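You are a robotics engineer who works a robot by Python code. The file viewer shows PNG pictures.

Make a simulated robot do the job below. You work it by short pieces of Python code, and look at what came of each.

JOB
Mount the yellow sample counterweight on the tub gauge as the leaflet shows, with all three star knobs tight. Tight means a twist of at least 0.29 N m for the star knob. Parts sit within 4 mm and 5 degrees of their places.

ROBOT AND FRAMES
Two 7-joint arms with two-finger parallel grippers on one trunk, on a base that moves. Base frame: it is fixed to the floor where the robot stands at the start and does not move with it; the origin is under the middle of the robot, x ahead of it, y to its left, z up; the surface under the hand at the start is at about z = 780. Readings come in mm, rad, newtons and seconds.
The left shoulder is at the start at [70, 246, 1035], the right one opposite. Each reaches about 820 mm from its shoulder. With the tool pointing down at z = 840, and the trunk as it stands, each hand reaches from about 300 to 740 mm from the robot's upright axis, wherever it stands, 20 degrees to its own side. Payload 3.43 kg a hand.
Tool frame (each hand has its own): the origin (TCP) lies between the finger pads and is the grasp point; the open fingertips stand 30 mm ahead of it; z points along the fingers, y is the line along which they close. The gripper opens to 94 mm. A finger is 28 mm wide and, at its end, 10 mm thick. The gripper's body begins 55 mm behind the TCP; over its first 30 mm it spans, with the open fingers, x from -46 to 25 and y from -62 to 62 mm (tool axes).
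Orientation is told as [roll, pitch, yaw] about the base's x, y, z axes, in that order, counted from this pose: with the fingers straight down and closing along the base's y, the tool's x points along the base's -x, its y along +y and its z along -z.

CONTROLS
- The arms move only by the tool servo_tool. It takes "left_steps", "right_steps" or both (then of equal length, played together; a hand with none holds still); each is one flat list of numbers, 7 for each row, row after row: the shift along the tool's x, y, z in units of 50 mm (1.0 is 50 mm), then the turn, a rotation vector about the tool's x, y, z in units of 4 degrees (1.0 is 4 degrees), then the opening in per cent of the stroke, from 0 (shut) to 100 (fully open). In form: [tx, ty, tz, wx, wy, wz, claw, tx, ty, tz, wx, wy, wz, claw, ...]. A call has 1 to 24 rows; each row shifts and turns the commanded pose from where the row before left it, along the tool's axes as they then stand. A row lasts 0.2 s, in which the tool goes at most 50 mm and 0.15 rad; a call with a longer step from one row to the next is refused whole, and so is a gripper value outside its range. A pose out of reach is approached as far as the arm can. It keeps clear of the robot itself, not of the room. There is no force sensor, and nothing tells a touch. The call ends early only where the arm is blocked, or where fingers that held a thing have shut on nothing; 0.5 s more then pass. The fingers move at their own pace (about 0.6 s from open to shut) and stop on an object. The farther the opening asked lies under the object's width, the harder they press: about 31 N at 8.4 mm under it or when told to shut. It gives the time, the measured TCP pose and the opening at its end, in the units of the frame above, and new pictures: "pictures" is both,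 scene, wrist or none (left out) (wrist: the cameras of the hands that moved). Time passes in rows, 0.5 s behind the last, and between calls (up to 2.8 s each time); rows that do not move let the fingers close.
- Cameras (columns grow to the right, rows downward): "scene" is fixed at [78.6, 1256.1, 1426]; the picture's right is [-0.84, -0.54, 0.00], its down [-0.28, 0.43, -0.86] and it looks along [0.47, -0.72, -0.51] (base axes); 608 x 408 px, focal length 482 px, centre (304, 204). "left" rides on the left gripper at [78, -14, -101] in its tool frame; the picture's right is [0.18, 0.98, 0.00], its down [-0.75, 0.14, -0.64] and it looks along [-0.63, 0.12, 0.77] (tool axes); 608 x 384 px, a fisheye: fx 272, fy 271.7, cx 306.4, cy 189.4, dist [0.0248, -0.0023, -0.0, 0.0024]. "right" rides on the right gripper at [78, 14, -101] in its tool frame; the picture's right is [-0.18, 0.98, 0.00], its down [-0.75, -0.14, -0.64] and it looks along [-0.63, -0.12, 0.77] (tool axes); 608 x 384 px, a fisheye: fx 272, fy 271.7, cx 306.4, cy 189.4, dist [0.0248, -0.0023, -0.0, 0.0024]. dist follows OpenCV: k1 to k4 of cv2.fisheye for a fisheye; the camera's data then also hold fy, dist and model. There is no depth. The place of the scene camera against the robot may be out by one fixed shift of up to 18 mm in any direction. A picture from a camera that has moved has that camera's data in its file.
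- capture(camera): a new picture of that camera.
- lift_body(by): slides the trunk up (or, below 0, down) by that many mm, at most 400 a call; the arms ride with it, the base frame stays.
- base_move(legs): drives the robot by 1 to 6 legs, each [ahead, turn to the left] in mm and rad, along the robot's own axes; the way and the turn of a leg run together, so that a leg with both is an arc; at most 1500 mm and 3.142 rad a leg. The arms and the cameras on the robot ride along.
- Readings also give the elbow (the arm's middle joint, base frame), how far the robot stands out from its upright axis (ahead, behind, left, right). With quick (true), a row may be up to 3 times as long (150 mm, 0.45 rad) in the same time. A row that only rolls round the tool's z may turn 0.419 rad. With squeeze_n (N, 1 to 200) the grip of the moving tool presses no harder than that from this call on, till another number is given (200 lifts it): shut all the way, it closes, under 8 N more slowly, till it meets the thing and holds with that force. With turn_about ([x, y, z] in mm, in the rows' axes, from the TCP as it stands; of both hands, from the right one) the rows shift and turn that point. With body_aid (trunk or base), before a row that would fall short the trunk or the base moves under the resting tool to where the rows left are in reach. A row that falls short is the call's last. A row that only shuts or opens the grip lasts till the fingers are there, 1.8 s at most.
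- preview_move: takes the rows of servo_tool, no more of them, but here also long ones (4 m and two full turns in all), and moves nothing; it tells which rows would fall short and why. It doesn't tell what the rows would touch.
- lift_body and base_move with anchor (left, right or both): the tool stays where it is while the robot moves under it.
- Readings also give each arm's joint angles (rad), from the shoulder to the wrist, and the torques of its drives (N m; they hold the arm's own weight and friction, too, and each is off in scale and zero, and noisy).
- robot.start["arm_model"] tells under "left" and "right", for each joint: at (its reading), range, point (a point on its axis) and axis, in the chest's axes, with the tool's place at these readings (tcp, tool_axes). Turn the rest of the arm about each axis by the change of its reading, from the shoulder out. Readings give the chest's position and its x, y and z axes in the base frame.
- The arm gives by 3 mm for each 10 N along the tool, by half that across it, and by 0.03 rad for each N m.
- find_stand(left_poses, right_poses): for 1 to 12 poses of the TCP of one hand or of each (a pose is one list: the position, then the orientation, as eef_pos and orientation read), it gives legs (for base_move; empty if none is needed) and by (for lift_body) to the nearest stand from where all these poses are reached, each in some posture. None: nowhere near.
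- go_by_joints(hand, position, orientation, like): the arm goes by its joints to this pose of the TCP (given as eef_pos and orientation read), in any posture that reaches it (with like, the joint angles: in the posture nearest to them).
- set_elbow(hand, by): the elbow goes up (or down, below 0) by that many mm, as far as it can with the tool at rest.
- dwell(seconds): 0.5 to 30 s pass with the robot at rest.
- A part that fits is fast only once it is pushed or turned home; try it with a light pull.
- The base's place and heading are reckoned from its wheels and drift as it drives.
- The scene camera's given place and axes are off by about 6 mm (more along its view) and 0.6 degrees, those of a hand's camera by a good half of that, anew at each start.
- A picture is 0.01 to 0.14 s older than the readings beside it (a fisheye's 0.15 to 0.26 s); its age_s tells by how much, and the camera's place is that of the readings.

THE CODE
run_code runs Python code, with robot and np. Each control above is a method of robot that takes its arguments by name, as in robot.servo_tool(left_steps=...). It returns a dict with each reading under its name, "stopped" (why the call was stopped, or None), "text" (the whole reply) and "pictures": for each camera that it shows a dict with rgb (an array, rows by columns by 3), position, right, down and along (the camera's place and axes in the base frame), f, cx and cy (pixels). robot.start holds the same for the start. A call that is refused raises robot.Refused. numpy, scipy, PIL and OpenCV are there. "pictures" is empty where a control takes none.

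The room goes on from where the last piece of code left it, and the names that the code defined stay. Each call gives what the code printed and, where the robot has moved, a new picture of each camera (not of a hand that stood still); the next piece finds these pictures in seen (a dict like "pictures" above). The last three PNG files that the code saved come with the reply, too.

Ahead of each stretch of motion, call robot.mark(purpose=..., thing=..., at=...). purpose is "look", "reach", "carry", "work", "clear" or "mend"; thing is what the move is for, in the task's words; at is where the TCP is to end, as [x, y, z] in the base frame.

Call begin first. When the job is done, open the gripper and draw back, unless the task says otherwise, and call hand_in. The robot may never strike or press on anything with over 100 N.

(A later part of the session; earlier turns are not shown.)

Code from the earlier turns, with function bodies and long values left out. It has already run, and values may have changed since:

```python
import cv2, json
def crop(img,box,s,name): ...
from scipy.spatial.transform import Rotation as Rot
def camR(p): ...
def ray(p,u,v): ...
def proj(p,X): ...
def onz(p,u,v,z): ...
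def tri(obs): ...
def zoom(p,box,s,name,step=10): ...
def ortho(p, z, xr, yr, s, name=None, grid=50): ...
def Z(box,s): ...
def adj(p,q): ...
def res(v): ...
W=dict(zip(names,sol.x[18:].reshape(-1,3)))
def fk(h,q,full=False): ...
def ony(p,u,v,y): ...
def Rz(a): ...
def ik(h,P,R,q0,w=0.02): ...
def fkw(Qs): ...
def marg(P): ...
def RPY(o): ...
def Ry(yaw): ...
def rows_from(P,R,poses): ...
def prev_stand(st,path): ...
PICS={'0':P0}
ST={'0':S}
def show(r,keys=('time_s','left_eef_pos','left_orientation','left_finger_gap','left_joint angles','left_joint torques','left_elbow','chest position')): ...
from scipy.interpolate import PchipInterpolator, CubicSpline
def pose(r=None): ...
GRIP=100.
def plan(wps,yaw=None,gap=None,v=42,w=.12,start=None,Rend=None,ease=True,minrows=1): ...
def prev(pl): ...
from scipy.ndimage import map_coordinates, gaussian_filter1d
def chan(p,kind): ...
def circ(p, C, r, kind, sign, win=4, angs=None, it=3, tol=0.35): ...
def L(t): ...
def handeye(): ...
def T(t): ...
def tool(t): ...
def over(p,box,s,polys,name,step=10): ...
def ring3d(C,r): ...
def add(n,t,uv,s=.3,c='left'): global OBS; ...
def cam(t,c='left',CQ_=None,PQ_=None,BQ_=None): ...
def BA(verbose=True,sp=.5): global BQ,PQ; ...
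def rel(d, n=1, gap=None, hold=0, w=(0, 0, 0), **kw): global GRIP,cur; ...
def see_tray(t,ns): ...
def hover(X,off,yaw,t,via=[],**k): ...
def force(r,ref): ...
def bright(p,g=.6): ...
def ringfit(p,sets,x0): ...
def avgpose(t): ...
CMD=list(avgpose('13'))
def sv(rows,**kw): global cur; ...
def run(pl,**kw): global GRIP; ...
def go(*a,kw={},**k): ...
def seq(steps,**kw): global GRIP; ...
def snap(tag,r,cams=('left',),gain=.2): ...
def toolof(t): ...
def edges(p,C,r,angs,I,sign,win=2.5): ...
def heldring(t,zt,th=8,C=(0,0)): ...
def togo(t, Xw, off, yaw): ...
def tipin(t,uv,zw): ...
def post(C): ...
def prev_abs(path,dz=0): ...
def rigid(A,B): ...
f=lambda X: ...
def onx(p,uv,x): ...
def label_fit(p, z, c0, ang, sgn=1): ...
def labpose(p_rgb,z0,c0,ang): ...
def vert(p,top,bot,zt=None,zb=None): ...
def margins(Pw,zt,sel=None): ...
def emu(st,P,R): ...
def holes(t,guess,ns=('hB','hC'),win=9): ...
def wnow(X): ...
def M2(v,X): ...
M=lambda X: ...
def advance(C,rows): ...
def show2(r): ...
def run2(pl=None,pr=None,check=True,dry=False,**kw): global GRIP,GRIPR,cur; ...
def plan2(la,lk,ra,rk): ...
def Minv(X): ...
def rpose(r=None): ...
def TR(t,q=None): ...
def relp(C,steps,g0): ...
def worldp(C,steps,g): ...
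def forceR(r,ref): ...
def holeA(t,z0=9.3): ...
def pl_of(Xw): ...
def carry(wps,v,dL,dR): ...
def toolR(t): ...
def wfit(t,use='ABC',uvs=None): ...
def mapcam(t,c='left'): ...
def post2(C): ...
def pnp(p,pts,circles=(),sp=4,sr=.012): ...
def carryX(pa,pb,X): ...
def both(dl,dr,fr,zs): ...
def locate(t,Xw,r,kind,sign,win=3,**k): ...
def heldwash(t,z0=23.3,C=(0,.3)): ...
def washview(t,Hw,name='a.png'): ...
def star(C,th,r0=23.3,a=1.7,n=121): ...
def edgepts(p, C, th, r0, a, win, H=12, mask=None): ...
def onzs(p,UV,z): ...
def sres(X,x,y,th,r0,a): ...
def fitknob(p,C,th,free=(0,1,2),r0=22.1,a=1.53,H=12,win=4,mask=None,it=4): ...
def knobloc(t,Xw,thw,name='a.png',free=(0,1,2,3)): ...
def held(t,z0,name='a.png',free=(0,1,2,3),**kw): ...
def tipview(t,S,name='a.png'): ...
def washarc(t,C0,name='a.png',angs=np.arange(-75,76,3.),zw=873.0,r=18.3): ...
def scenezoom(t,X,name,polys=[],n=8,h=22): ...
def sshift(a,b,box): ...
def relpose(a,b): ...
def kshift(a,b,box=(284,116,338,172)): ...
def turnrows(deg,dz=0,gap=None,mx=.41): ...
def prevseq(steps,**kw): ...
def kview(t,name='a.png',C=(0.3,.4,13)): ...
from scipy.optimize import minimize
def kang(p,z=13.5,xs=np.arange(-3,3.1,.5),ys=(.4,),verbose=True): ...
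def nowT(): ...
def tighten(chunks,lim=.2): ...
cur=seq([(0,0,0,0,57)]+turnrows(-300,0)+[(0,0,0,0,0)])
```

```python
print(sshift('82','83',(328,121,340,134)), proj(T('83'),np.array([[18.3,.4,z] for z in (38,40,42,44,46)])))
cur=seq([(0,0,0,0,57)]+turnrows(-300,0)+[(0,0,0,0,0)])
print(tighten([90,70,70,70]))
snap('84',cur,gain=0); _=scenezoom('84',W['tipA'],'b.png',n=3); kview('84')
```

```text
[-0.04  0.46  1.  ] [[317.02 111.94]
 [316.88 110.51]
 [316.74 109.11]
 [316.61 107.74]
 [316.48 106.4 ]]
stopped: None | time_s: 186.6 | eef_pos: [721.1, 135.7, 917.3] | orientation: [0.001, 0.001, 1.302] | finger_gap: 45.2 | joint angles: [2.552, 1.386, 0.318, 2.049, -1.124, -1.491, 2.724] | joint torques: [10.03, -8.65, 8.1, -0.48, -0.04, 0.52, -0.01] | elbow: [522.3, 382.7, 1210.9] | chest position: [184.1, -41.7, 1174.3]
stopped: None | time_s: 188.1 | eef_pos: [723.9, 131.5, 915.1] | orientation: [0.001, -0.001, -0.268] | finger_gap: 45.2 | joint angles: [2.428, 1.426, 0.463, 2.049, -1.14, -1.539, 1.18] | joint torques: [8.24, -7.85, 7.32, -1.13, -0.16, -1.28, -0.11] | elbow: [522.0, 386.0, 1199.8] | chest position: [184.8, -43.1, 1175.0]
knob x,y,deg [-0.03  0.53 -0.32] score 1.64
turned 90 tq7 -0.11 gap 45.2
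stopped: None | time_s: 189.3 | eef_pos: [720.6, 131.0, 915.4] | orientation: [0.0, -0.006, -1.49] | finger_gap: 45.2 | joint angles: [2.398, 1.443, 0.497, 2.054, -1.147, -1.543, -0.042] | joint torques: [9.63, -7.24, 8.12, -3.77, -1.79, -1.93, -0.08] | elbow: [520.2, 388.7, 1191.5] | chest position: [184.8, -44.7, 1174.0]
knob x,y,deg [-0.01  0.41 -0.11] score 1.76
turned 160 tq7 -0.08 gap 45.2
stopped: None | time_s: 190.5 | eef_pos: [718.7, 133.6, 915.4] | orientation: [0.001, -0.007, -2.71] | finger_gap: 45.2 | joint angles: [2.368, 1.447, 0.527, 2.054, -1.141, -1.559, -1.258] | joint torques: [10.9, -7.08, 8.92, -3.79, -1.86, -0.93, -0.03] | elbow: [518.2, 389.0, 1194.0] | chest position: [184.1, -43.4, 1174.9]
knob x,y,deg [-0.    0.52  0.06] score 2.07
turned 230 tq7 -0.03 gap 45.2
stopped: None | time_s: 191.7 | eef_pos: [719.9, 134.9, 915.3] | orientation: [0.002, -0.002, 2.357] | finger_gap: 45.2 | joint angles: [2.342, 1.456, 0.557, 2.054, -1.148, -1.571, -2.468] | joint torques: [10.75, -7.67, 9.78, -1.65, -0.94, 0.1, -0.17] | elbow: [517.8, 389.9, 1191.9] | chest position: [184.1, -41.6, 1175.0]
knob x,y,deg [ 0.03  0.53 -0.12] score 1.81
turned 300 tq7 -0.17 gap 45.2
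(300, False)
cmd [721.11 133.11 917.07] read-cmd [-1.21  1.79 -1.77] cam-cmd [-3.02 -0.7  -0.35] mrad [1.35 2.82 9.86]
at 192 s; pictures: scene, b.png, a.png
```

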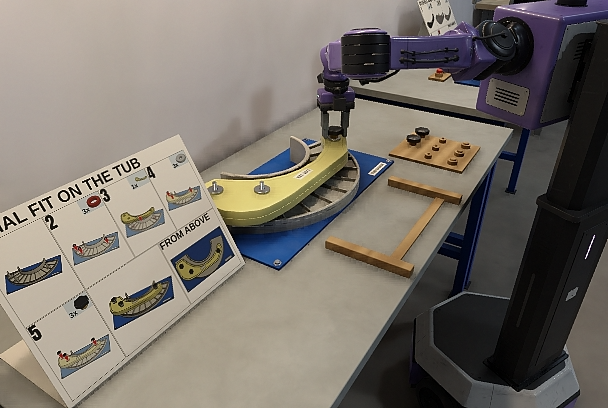

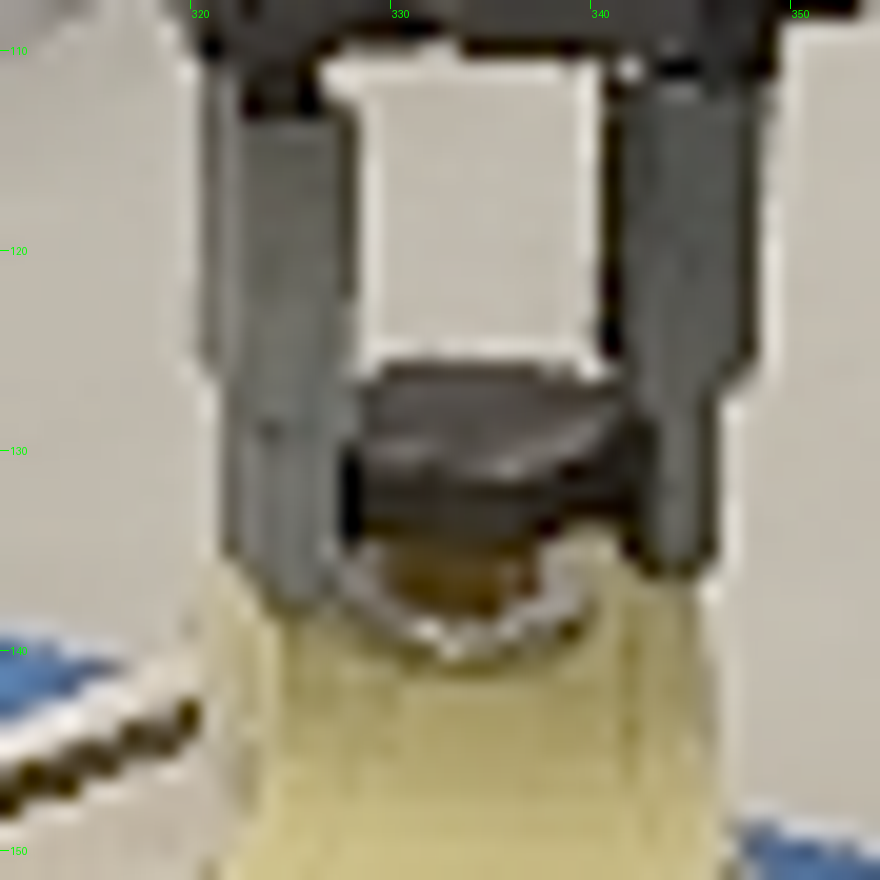

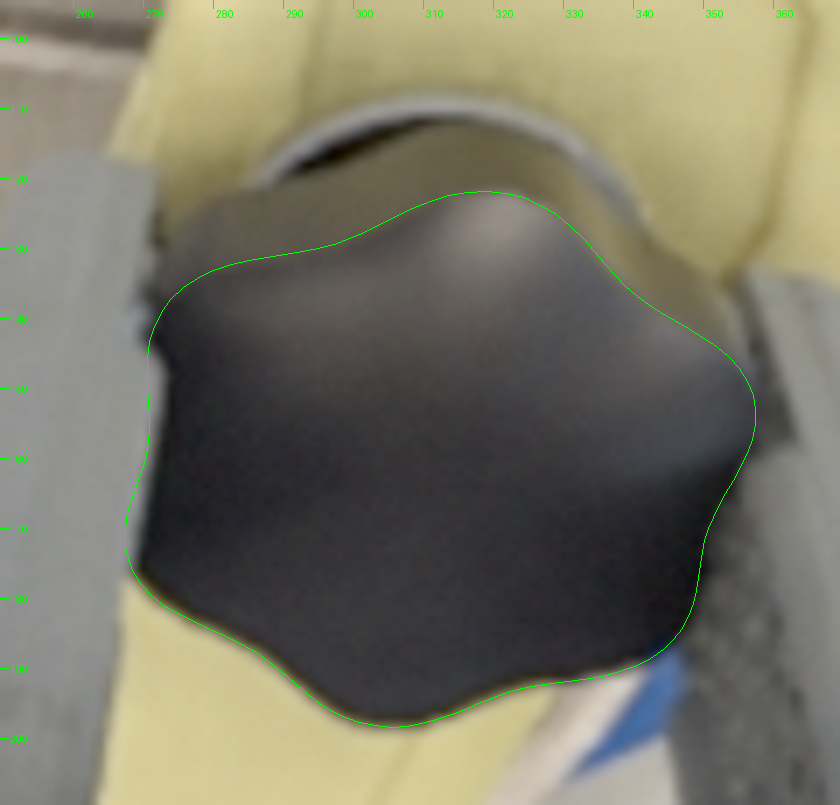

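```python
print(tighten([22]))
snap('85',cur,gain=0); kview('85')
r=robot.capture(camera='left'); print([k for k in r]); print(r['text'][:600])
```

```text
stopped: None | time_s: 192.6 | eef_pos: [719.2, 135.8, 915.7] | orientation: [0.003, 0.0, 1.969] | finger_gap: 45.2 | joint angles: [2.335, 1.459, 0.565, 2.054, -1.15, -1.573, -2.857] | joint torques: [10.57, -8.75, 9.13, -0.73, -0.38, 0.03, -0.33] | elbow: [519.9, 390.8, 1189.9] | chest position: [184.3, -41.3, 1175.0]
knob x,y,deg [ 0.03  0.42 -0.24] score 1.77
turned 22 tq7 -0.33 gap 45.2
(22, True)
cmd [721.11 133.11 916.98] read-cmd [-1.91  2.69 -1.28] cam-cmd [-1.75  0.02 -0.8 ] mrad [-0.19  2.54  6.91]
['stopped', 'text', 'taken', 'pictures']
taken
at 193 s; pictures: scene, left, a.png
```

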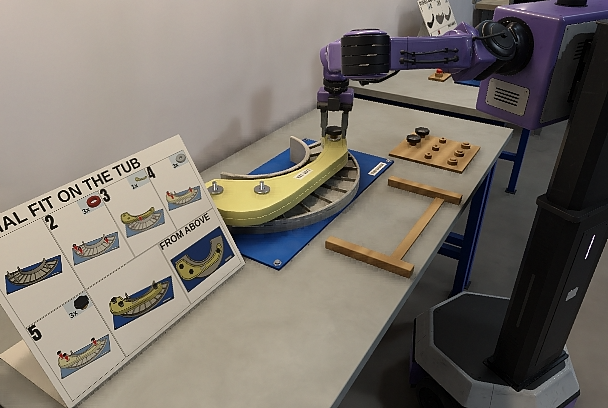

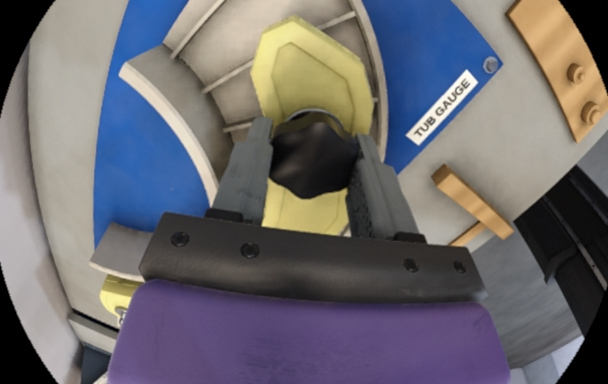

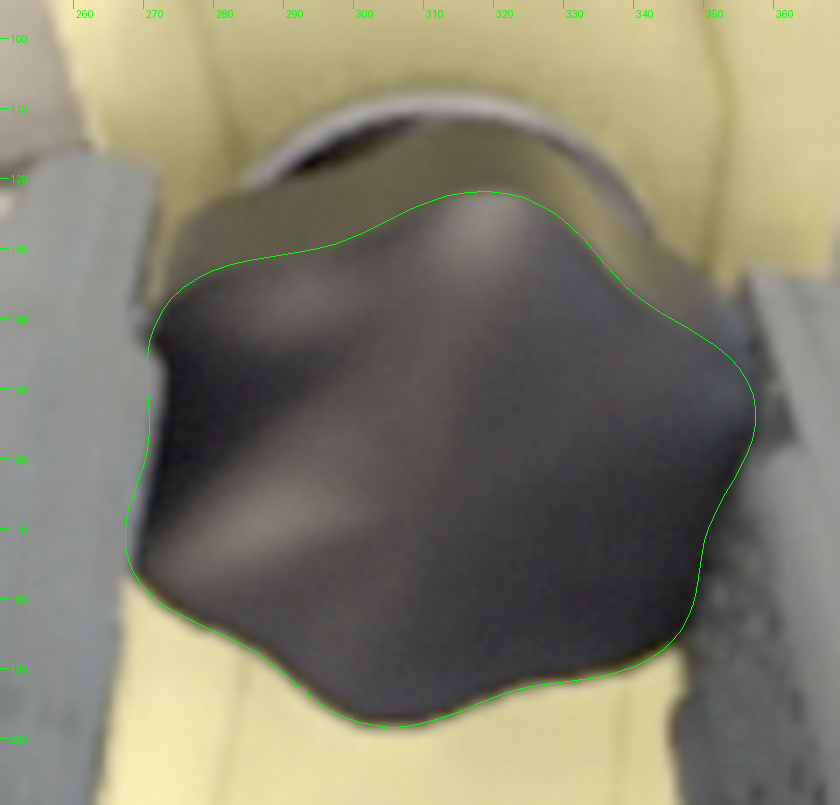

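```python
cur=seq([(0,0,.7,0,57),(0,0,0,0,57)]+turnrows(-60,0)+[(0,0,0,0,0)]+turnrows(30,.1))
snap('86',cur,gain=0); kview('86'); kang(T('86'))
```

```text
stopped: None | time_s: 195.5 | eef_pos: [720.7, 133.6, 914.8] | orientation: [0.008, 0.003, 2.509] | finger_gap: 45.0 | joint angles: [2.335, 1.457, 0.565, 2.051, -1.147, -1.564, -2.323] | joint torques: [8.67, -7.79, 7.64, -1.29, -0.64, -0.83, -0.37] | elbow: [518.6, 389.3, 1190.3] | chest position: [185.5, -43.3, 1174.6]
cmd [721.11 133.11 916.18] read-cmd [-0.41  0.49 -1.38] cam-cmd [-0.34 -2.14 -0.96] mrad [-7.02  2.51 22.89]
knob x,y,deg [-2.71  0.7  -3.53] score 1.68
at 195 s; pictures: scene, left, a.png
```

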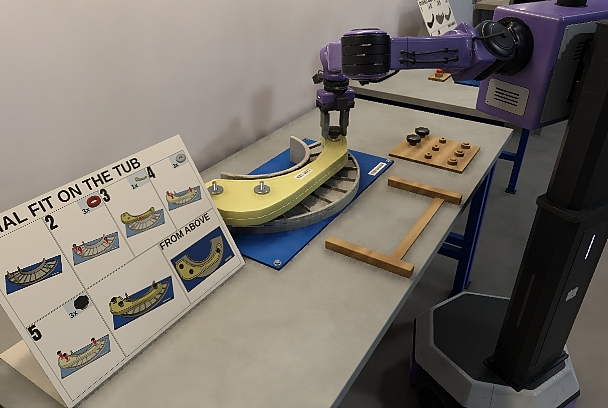

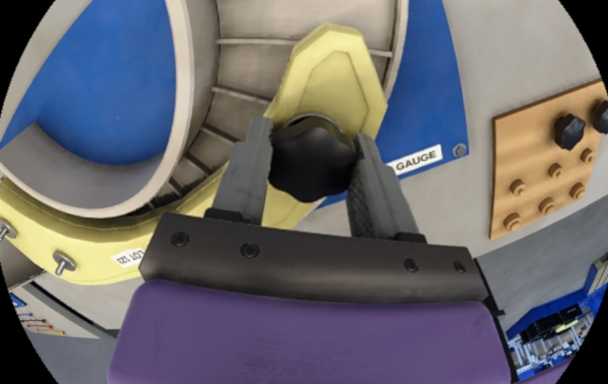

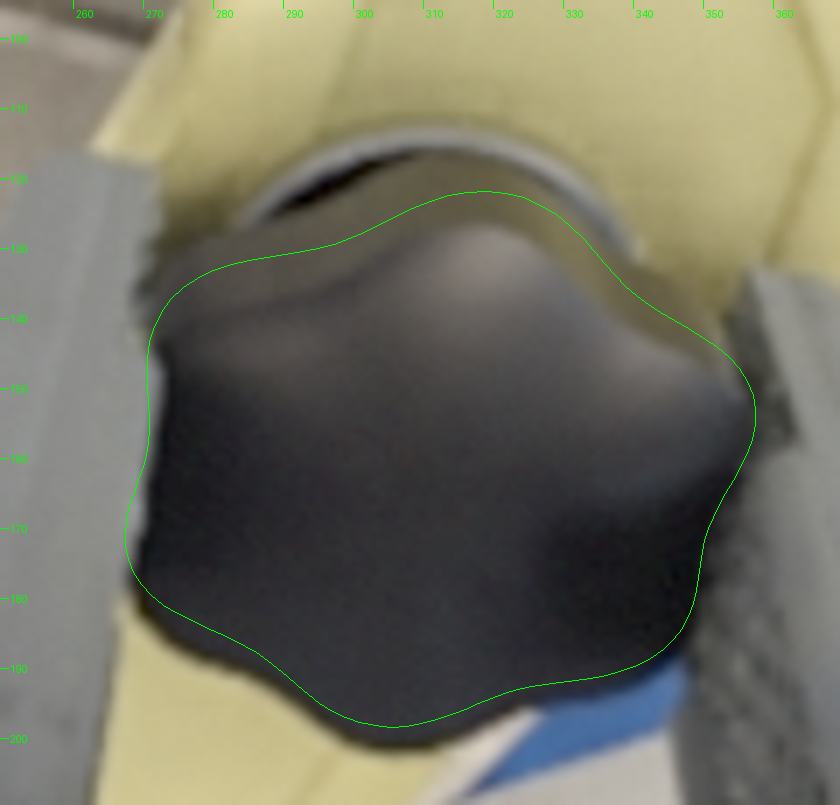

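```python
cur=seq(turnrows(22,0))
snap('87',cur,gain=0); kview('87'); kang(T('87'))
print([robot.dwell(seconds=.5)['left_joint torques'][6] for i in range(2)]); kang(nowT())
```

```text
stopped: None | time_s: 196.3 | eef_pos: [720.4, 133.7, 914.8] | orientation: [-0.002, 0.006, 2.135] | finger_gap: 43.9 | joint angles: [2.328, 1.461, 0.572, 2.056, -1.155, -1.566, -2.691] | joint torques: [9.14, -7.33, 7.42, -1.11, -0.73, -0.83, -0.69] | elbow: [520.5, 389.0, 1189.8] | chest position: [185.3, -43.2, 1174.6]
cmd [721.11 133.11 916.18] read-cmd [-0.71  0.59 -1.38] cam-cmd [-1.15 -2.41 -0.24] mrad [-3.88 -3.12 33.21]
knob x,y,deg [ -2.42   0.58 -14.3 ] score 1.75
[-0.41, -0.32]
knob x,y,deg [ -2.29   0.54 -14.82] score 1.76
at 197 s; pictures: scene, left, a.png
```

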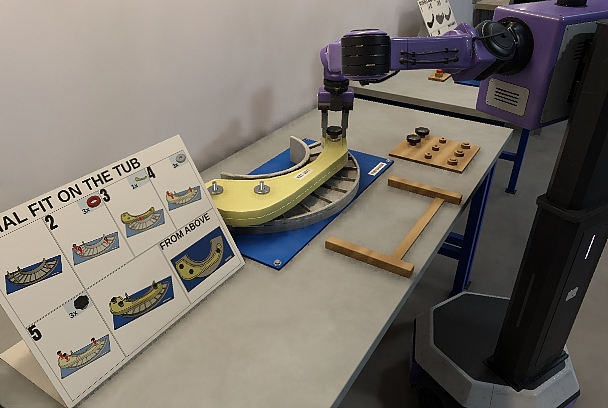

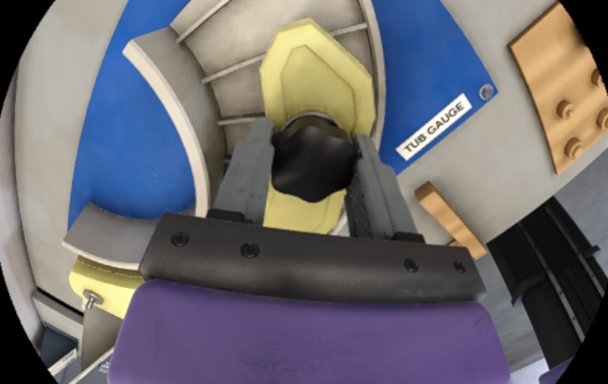

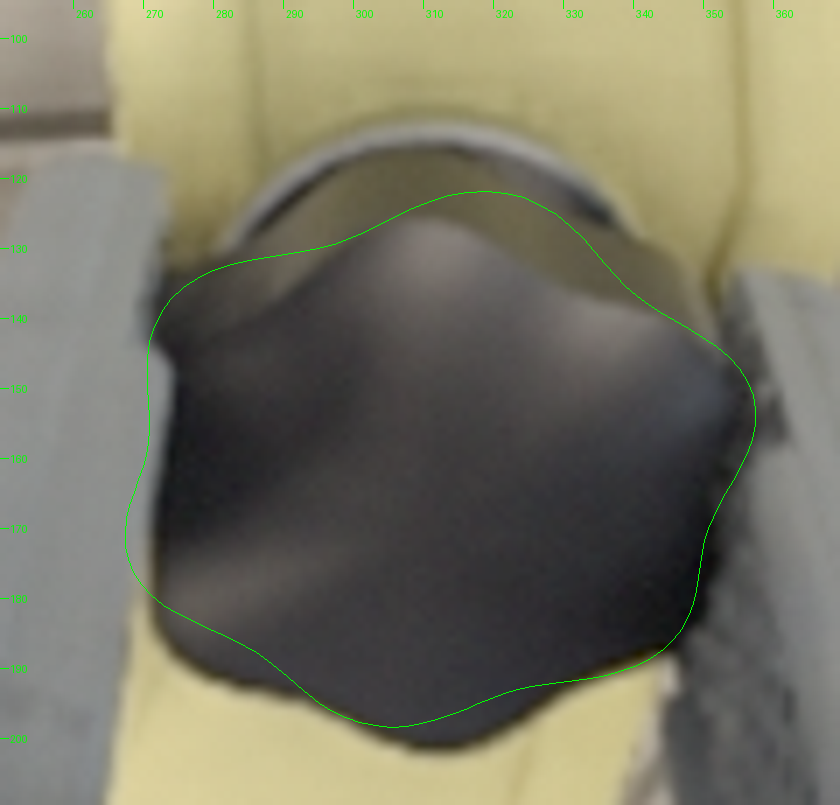

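```python
def plan2(wps,dyaw,gap=None,v=46,w=.145,hold=0):
    P,R=CMD; y0=np.arctan2(-R[1,0],-R[0,0])
    pts=np.vstack([P]+[np.array(p,float) for p in wps]); d=np.r_[0,np.cumsum(np.maximum(np.linalg.norm(np.diff(pts,axis=0),axis=1),1e-3))]
    f=PchipInterpolator(d,pts); ss=np.linspace(0,d[-1],600); F=f(ss); Ls=np.r_[0,np.cumsum(np.linalg.norm(np.diff(F,axis=0),axis=1)+1e-9)]
    n=int(np.ceil(max(Ls[-1]/v,abs(dyaw)/w)+1)); wt=np.ones(n); wt[0]=wt[-1]=.5; u=np.cumsum(wt)/wt.sum()
    e=Rot.from_matrix(R@Ry(y0).T).as_rotvec(); g2=GRIP if gap is None else gap/.94
    return (P,R),[(f(np.interp(x*Ls[-1],Ls,ss)),Rot.from_rotvec(e*(1-x)).as_matrix()@Ry(y0+dyaw*x),min(100,g2)) for x in u]
def cyaw(): return np.arctan2(-CMD[1][1,0],-CMD[1][0,0])
robot.mark(purpose='clear',thing='first star knob',at=[721,133,916])
cur=seq([(0,0,0,0,58)])
snap('88',cur,gain=0); kang(nowT())
robot.mark(purpose='reach',thing='second star knob',at=[585,-150.5,825])
P=CMD[0]; dy=(.016-np.pi/3)-(cyaw()-2*np.pi); print(cyaw(),dy)
pl=plan2([P+[0,0,30],(700,90,958),(625,-65,915),(588,-145,872),(585,-150.3,853)],dy); t=prev(pl); print(len(pl[1]),t)
if 'every row is in reach' in t:
    cur=run(pl); snap('89',cur); k=knobloc('89',W['knob2'],.016)
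```

```text
stopped: None | time_s: 197.9 | eef_pos: [721.5, 133.6, 914.6] | orientation: [0.0, 0.001, 2.107] | finger_gap: 58.0 | joint angles: [2.327, 1.456, 0.574, 2.051, -1.148, -1.571, -2.721] | joint torques: [8.9, -6.86, 7.58, 0.06, -0.09, 0.11, -0.03] | elbow: [521.4, 388.0, 1188.0] | chest position: [185.6, -42.8, 1174.6]
cmd [721.11 133.11 916.18] read-cmd [ 0.39  0.49 -1.58] cam-cmd [-0.56 -1.9  -1.52] mrad [0.43 0.98 4.49]
knob x,y,deg [ -1.47   2.02 -16.07] score 1.77
2.1019156100121563 3.1500721459708325
23 every row is in reach
stopped: None | time_s: 203.1 | eef_pos: [586.2, -149.5, 852.2] | orientation: [0.002, 0.002, -1.027] | finger_gap: 58.0 | joint angles: [2.115, 0.133, 0.614, 1.937, -0.963, -0.75, 0.918] | joint torques: [13.47, 1.59, 3.57, -3.1, -0.05, 0.07, -0.02] | elbow: [597.6, 64.6, 1302.6] | chest position: [185.6, -42.8, 1174.5]
cmd [ 585.  -150.3  853. ] read-cmd [ 1.2  0.8 -0.8] cam-cmd [ 2.64  2.05 -1.93] mrad [2.63 0.1  4.88]
tool [ 0.23 -3.54 40.7 ] expected [-0.65 -2.5  40.7 ] th [-1.29  0.28] r0 21.8 (50, 50) 0.1 world [ 583.26 -150.79  811.3 ]
at 203 s; pictures: scene, left, a.png
```

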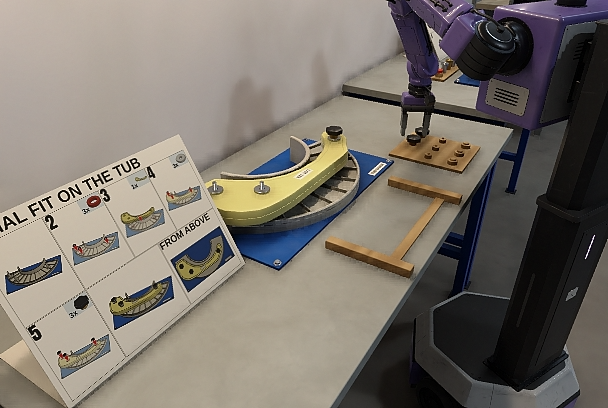

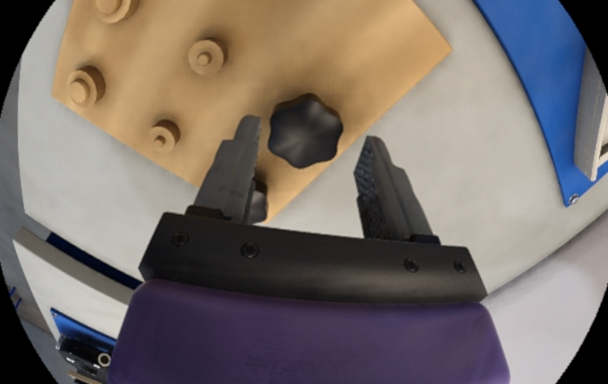

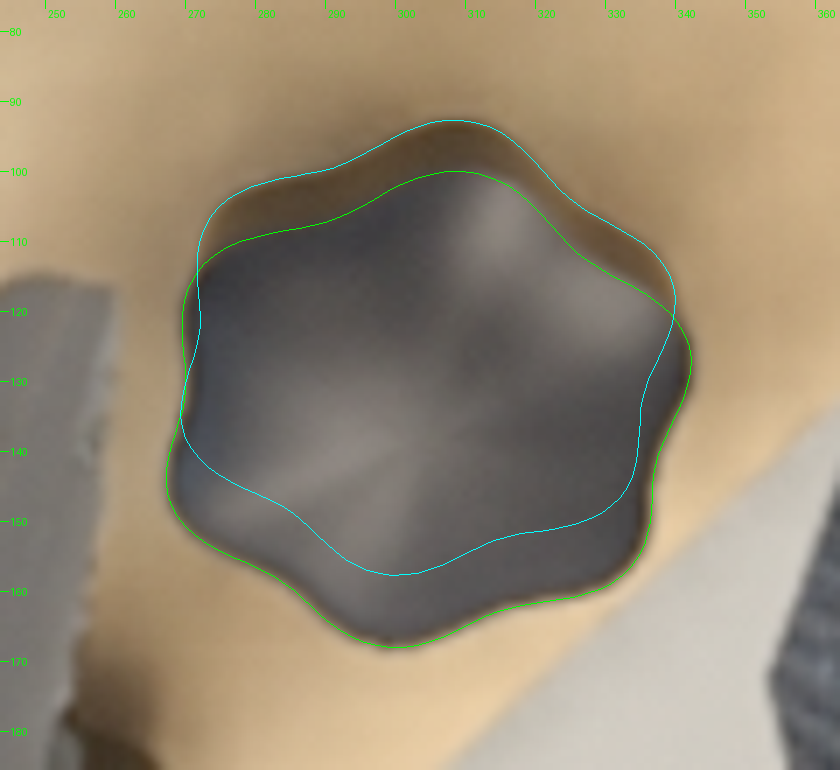

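```python
dz=CMD[0][2]-825.8
cur=seq([(-.2,k['C'][1]-.33,13,k['th']*.7),(0,0,dz-13),(0,0,0,0,0)])
snap('90',cur); P,R=avgpose('90'); zk=(2*P[2]+CMD[0][2])/3-811.3; K=held('90',zk); kang(T('90'),z=zk)
yB=np.pi*.97
P=CMD[0]; tg=np.array([707.8,487.8,0])
for dy in (3.3,3.7,4.0):
    pl=plan2([P+[0,0,25],P+[12,20,65],(660,10,965),(705,135,985),(722,300,980),tg+[3,-28,965],tg+[0,0,950],tg+[0,0,940]],dy); print(dy,len(pl[1]),prev(pl))
```

```text
stopped: None | time_s: 204.7 | eef_pos: [583.7, -152.2, 825.2] | orientation: [0.003, 0.002, -1.017] | finger_gap: 45.0 | joint angles: [2.046, 0.093, 0.592, 1.897, -1.026, -0.705, 0.96] | joint torques: [13.82, 1.67, 4.03, -2.72, 0.14, -0.02, -0.01] | elbow: [598.4, 45.1, 1283.8] | chest position: [185.5, -42.8, 1174.2]
cmd [ 582.17 -152.16  825.8 ] read-cmd [ 1.53 -0.04 -0.6 ] cam-cmd [1.42 0.8  0.24] mrad [ 2.16 -0.71 -1.85]
held [-0.35  0.35 14.37] th 0.74 r0 22.39 (32, 23) 0.08
knob x,y,deg [-0.36  0.41  0.52] score 1.59
3.3 24 every row is in reach
3.7 27 every row is in reach
4.0 29 every row is in reach
at 205 s; pictures: scene, left, a.png
```

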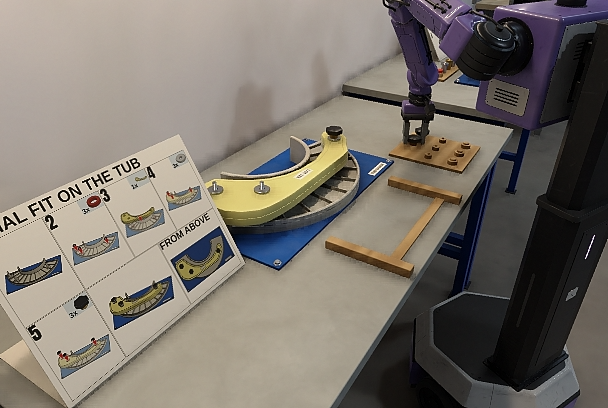

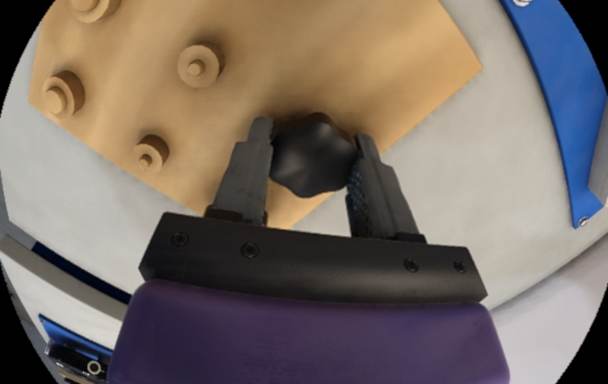

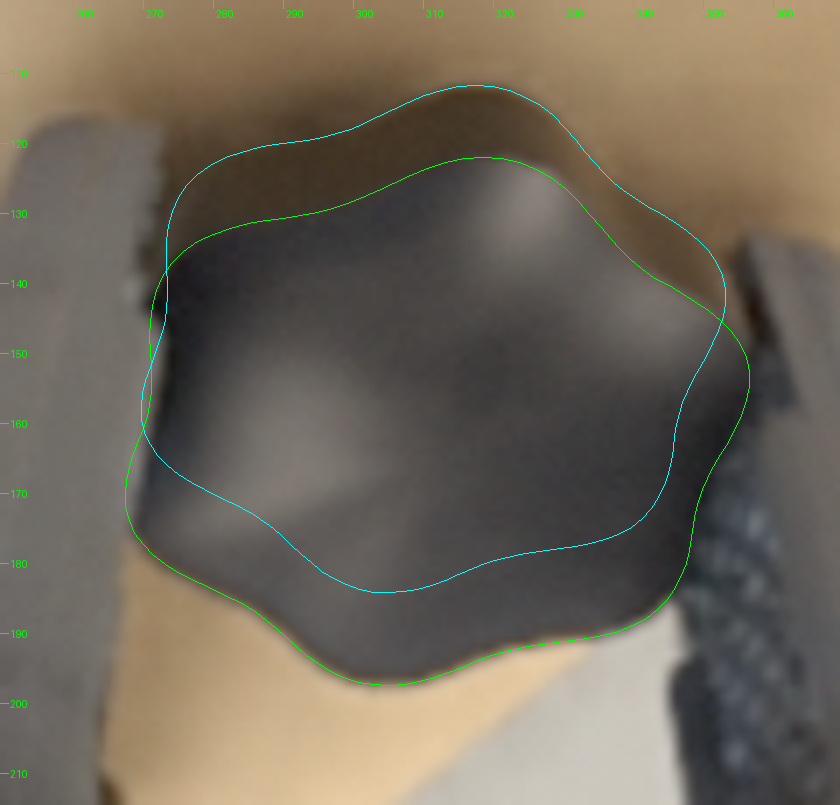

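```python
Hk=np.array([-.35,.37,14.4])
robot.mark(purpose='carry',thing='second star knob',at=[708,488,922])
pl=plan2([P+[0,0,25],P+[12,20,65],(660,10,965),(705,135,985),(722,300,980),tg+[3,-28,965],tg+[0,0,950],tg+[0,0,940]],3.42,w=.149); t=prev(pl); print(len(pl[1]),t)
assert 'every row is in reach' in t
cur=run(pl); snap('91',cur); PICS['91']['left']=robot.capture(camera='left')['pictures']['left']
kang(T('91'),z=14.4); Cw=washarc('91',[0,.4]); _=scenezoom('91',W['tipB'],'b.png',n=3,h=27)
```

```text
24 every row is in reach
stopped: None | time_s: 210.2 | eef_pos: [706.5, 488.7, 937.3] | orientation: [-0.002, 0.005, 2.403] | finger_gap: 45.0 | joint angles: [2.639, 0.71, -1.054, 1.536, 0.442, -0.908, 1.749] | joint torques: [6.6, -13.8, -1.11, -6.04, 0.09, 0.08, -0.03] | elbow: [538.2, 294.5, 1344.9] | chest position: [185.2, -42.9, 1174.1]
cmd [707.8 487.8 940. ] read-cmd [-1.3  0.9 -2.7] cam-cmd [-2.28 -1.45 -2.78] mrad [-1.41 -5.53 -1.84]
knob x,y,deg [-0.33  0.45  0.42] score 1.79
washer in tool [ 0.82  0.64 64.99] rms 0.11 world [706.55 486.4  872.27]
at 210 s; pictures: scene, left, a.png, b.png
```

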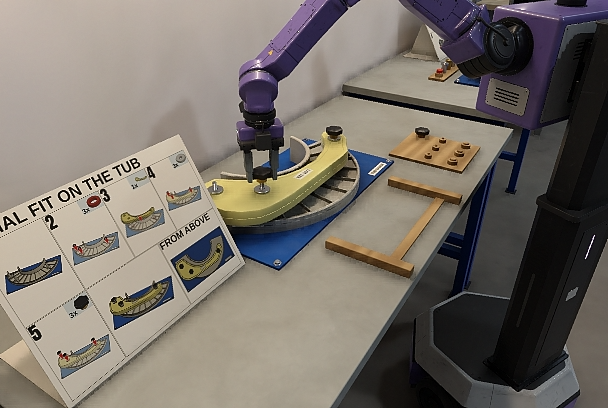

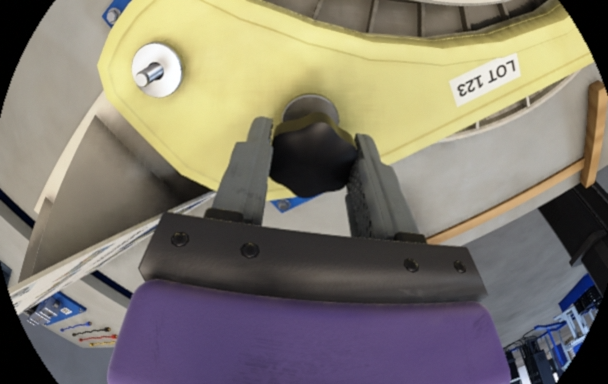

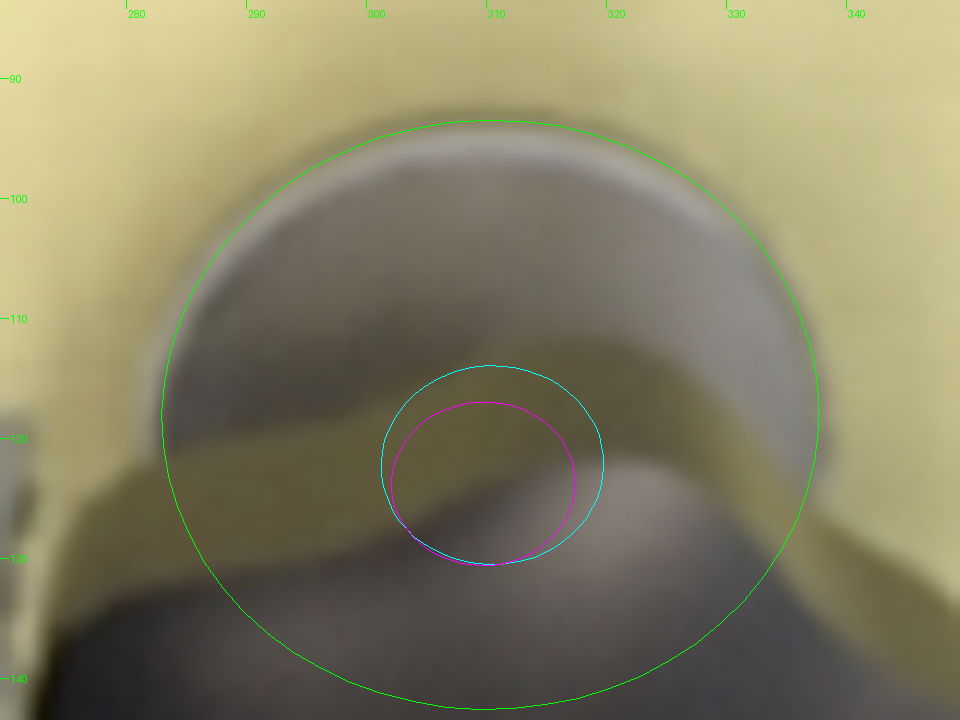

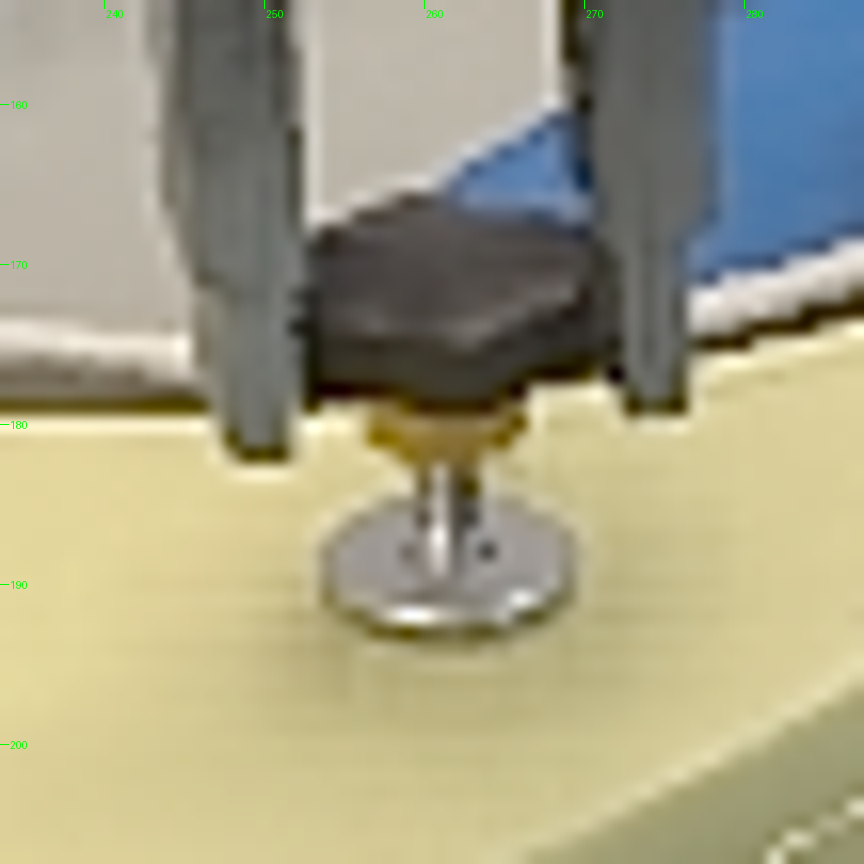

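```python
def snap2(t,r=None):
    snap(t,cur,gain=0); PICS[t]['left']=robot.capture(camera='left')['pictures']['left']
cur=seq([(.5,0,1.5),(0,0,5.5)]); snap2('92'); x=relpose('91','92'); v=kang(T('92'),z=14.4)
if x[2]>5 and abs(v[0]+.35)<.8:
    dz=CMD[0][2]-921.5
    cur=seq([(0,0,dz/7,-.148)]*7); snap2('93'); kang(T('93'),z=14.4); print(force(cur,ST['92']))
    _=scenezoom('93',W['tipB'],'b.png',n=3,h=27); print(prevseq(turnrows(320,1)))
```

```text
stopped: None | time_s: 211.1 | eef_pos: [707.0, 489.1, 931.4] | orientation: [0.0, 0.005, 2.403] | finger_gap: 45.0 | joint angles: [2.621, 0.724, -1.038, 1.527, 0.438, -0.895, 1.749] | joint torques: [6.96, -13.72, -1.15, -6.08, 0.19, 0.17, -0.04] | elbow: [542.4, 296.7, 1341.3] | chest position: [185.1, -42.6, 1174.1]
cmd [707.82 487.41 932.45] read-cmd [-0.82  1.69 -1.05] cam-cmd [ 0.32 -1.21 -2.79] mrad [-2.15 -3.32 -1.51]
91 92 move in tool [0.13 0.21 7.94] mrad [ 9.25 17.4  -1.33] 84 39 0.72
knob x,y,deg [-0.25  0.37  0.88] score 1.88
stopped: None | time_s: 213.0 | eef_pos: [710.5, 488.1, 923.4] | orientation: [0.004, 0.002, -2.857] | finger_gap: 43.8 | joint angles: [2.414, 0.658, -1.058, 1.515, 0.77, -0.946, 2.594] | joint torques: [6.47, -9.61, -3.95, -4.25, 0.35, 0.43, 0.49] | elbow: [575.0, 267.7, 1324.2] | chest position: [184.6, -43.3, 1174.4]
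cmd [707.83 487.4  921.5 ] read-cmd [2.67 0.7  1.9 ] cam-cmd [ 1.85 -1.63  1.7 ] mrad [ -2.16  -2.07 -14.1 ]
knob x,y,deg [-3.45  0.22 13.57] score 1.9
[ 9.16 -2.28  2.18  0.55  2.04 -0.38]
every row is in reach
at 213 s; pictures: scene, left, b.png
```

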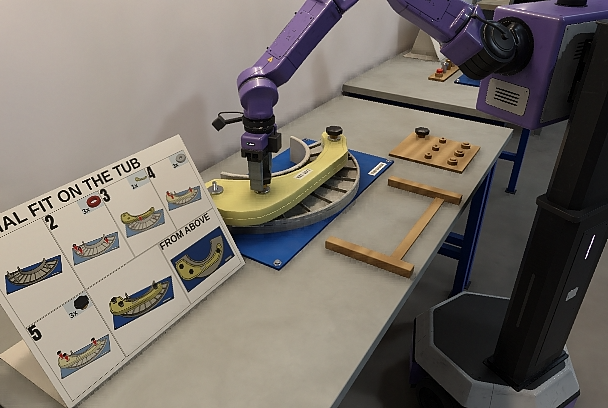

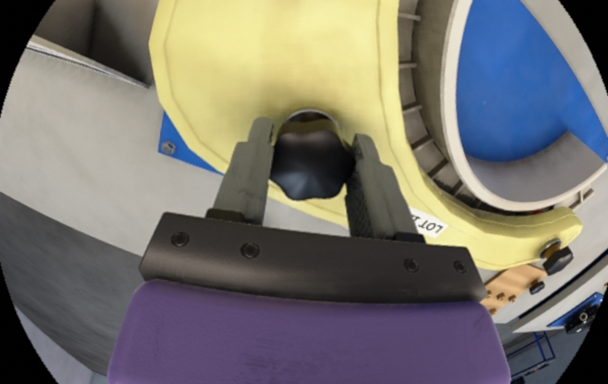

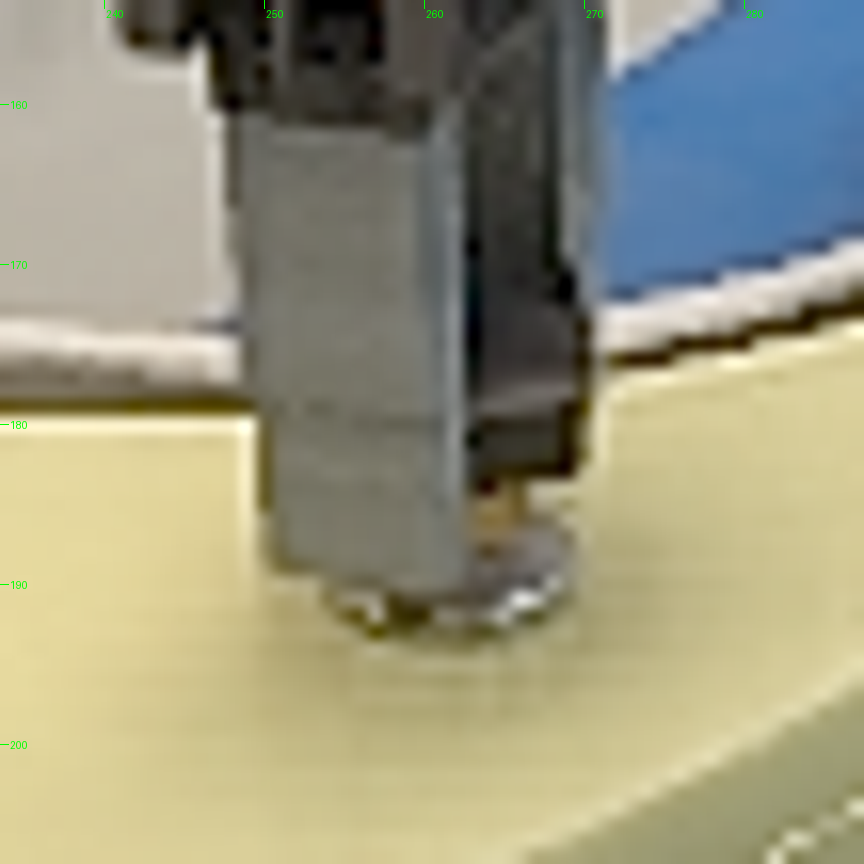

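```python
robot.mark(purpose='work',thing='second star knob',at=[708,488,916])
ta=[-3.2,0,0]
cur=seq([(2.6,0,0,.14)]+turnrows(46,.2),turn_about=ta); snap2('94'); kang(T('94'),z=14.4,xs=np.arange(-5,3.1,.5))
over(bright(T('94'),.6),(250,95,370,210),7,[],'a.png')
```

```text
stopped: None | time_s: 214.3 | eef_pos: [709.8, 487.9, 923.1] | orientation: [0.002, 0.0, 2.51] | finger_gap: 43.9 | joint angles: [2.574, 0.728, -1.021, 1.517, 0.476, -0.89, 1.836] | joint torques: [7.41, -12.41, -0.21, -5.57, 0.3, 0.43, -0.09] | elbow: [549.6, 295.2, 1335.4] | chest position: [184.2, -42.8, 1174.5]
cmd [709.82 485.31 921.3 ] read-cmd [-0.02  2.59  1.8 ] cam-cmd [-0.46 -0.83  1.42] mrad [-1.67  1.2  11.73]
knob x,y,deg [-3.34  0.49 14.24] score 1.76
at 214 s; pictures: scene, left, a.png
```

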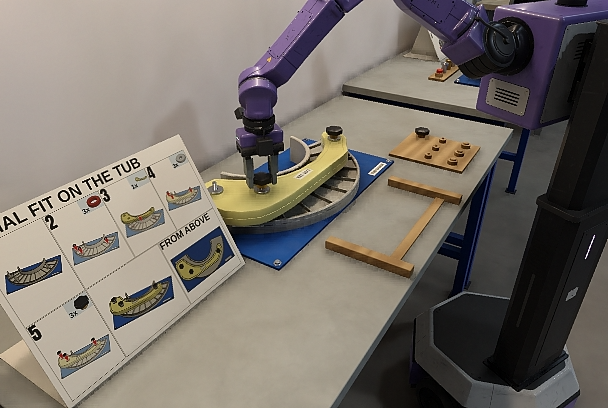

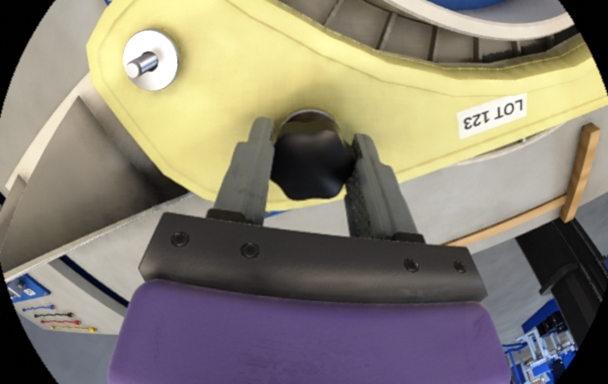

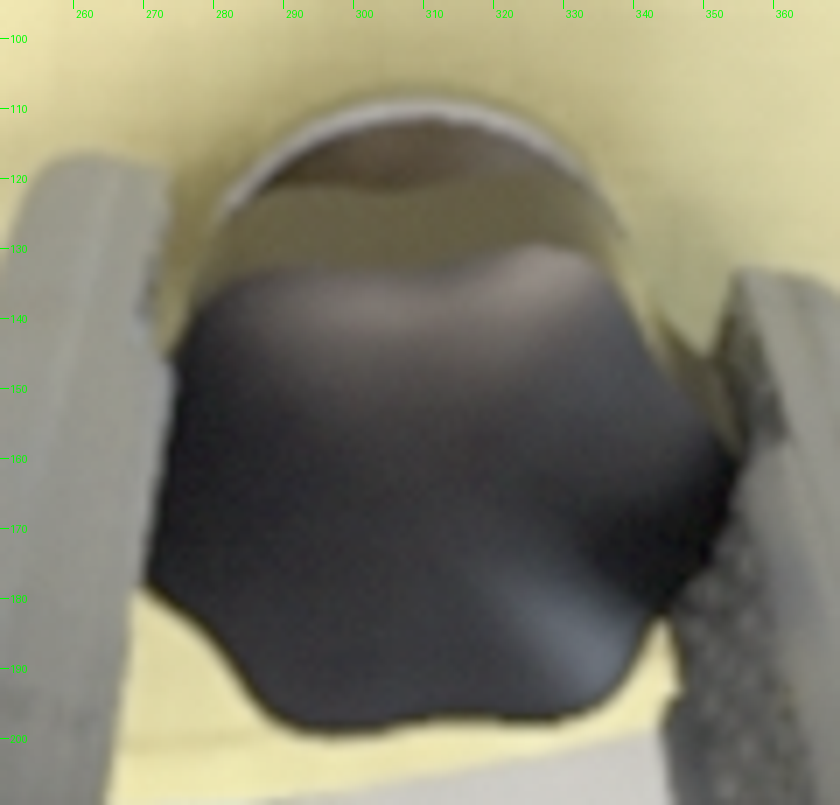

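```python
st=turnrows(268,1.0); t=prevseq(st,turn_about=ta); print(t); assert 'every row is in reach' in t
cur=seq(st,turn_about=ta); snap2('95'); kang(T('95'),z=14.4,xs=np.arange(-5,3.1,.5)); _=scenezoom('95',W['tipB'],'b.png',n=2,h=27)
cur=seq([(0,0,-4)]); snap2('96'); _=scenezoom('96',W['tipB'],'b.png',n=2,h=27); print(sshift('95','96',(245,155,278,182))); v=kang(T('96'),z=14.4,xs=np.arange(-5,3.1,.5))
```

```text
every row is in reach
stopped: None | time_s: 217.3 | eef_pos: [710.0, 488.2, 922.2] | orientation: [-0.001, -0.004, -2.167] | finger_gap: 43.9 | joint angles: [2.815, 0.848, -1.004, 1.504, 0.075, -0.887, -2.59] | joint torques: [5.2, -14.32, -0.26, -6.73, -0.41, 0.64, -0.11] | elbow: [513.1, 334.0, 1333.1] | chest position: [183.8, -44.0, 1175.1]
cmd [709.09 489.85 920.3 ] read-cmd [ 0.91 -1.65  1.9 ] cam-cmd [-0.1  -1.92  0.83] mrad [-2.45  3.83 12.86]
knob x,y,deg [-3.45  0.35 13.97] score 1.97
stopped: None | time_s: 217.8 | eef_pos: [710.0, 488.2, 922.2] | orientation: [0.0, -0.005, -2.169] | finger_gap: 43.9 | joint angles: [2.82, 0.843, -1.009, 1.511, 0.073, -0.883, -2.594] | joint torques: [5.64, -17.88, -1.01, -8.42, -0.54, 0.69, -0.1] | elbow: [515.2, 335.3, 1336.4] | chest position: [186.3, -42.9, 1175.3]
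cmd [709.09 489.85 924.3 ] read-cmd [ 0.91 -1.65 -2.1 ] cam-cmd [-0.08 -1.96 -3.16] mrad [-3.18  3.77 10.66]
[ 0.02 -0.    1.  ]
knob x,y,deg [-3.46  0.35 13.96] score 1.95
at 218 s; pictures: scene, left, b.png
```

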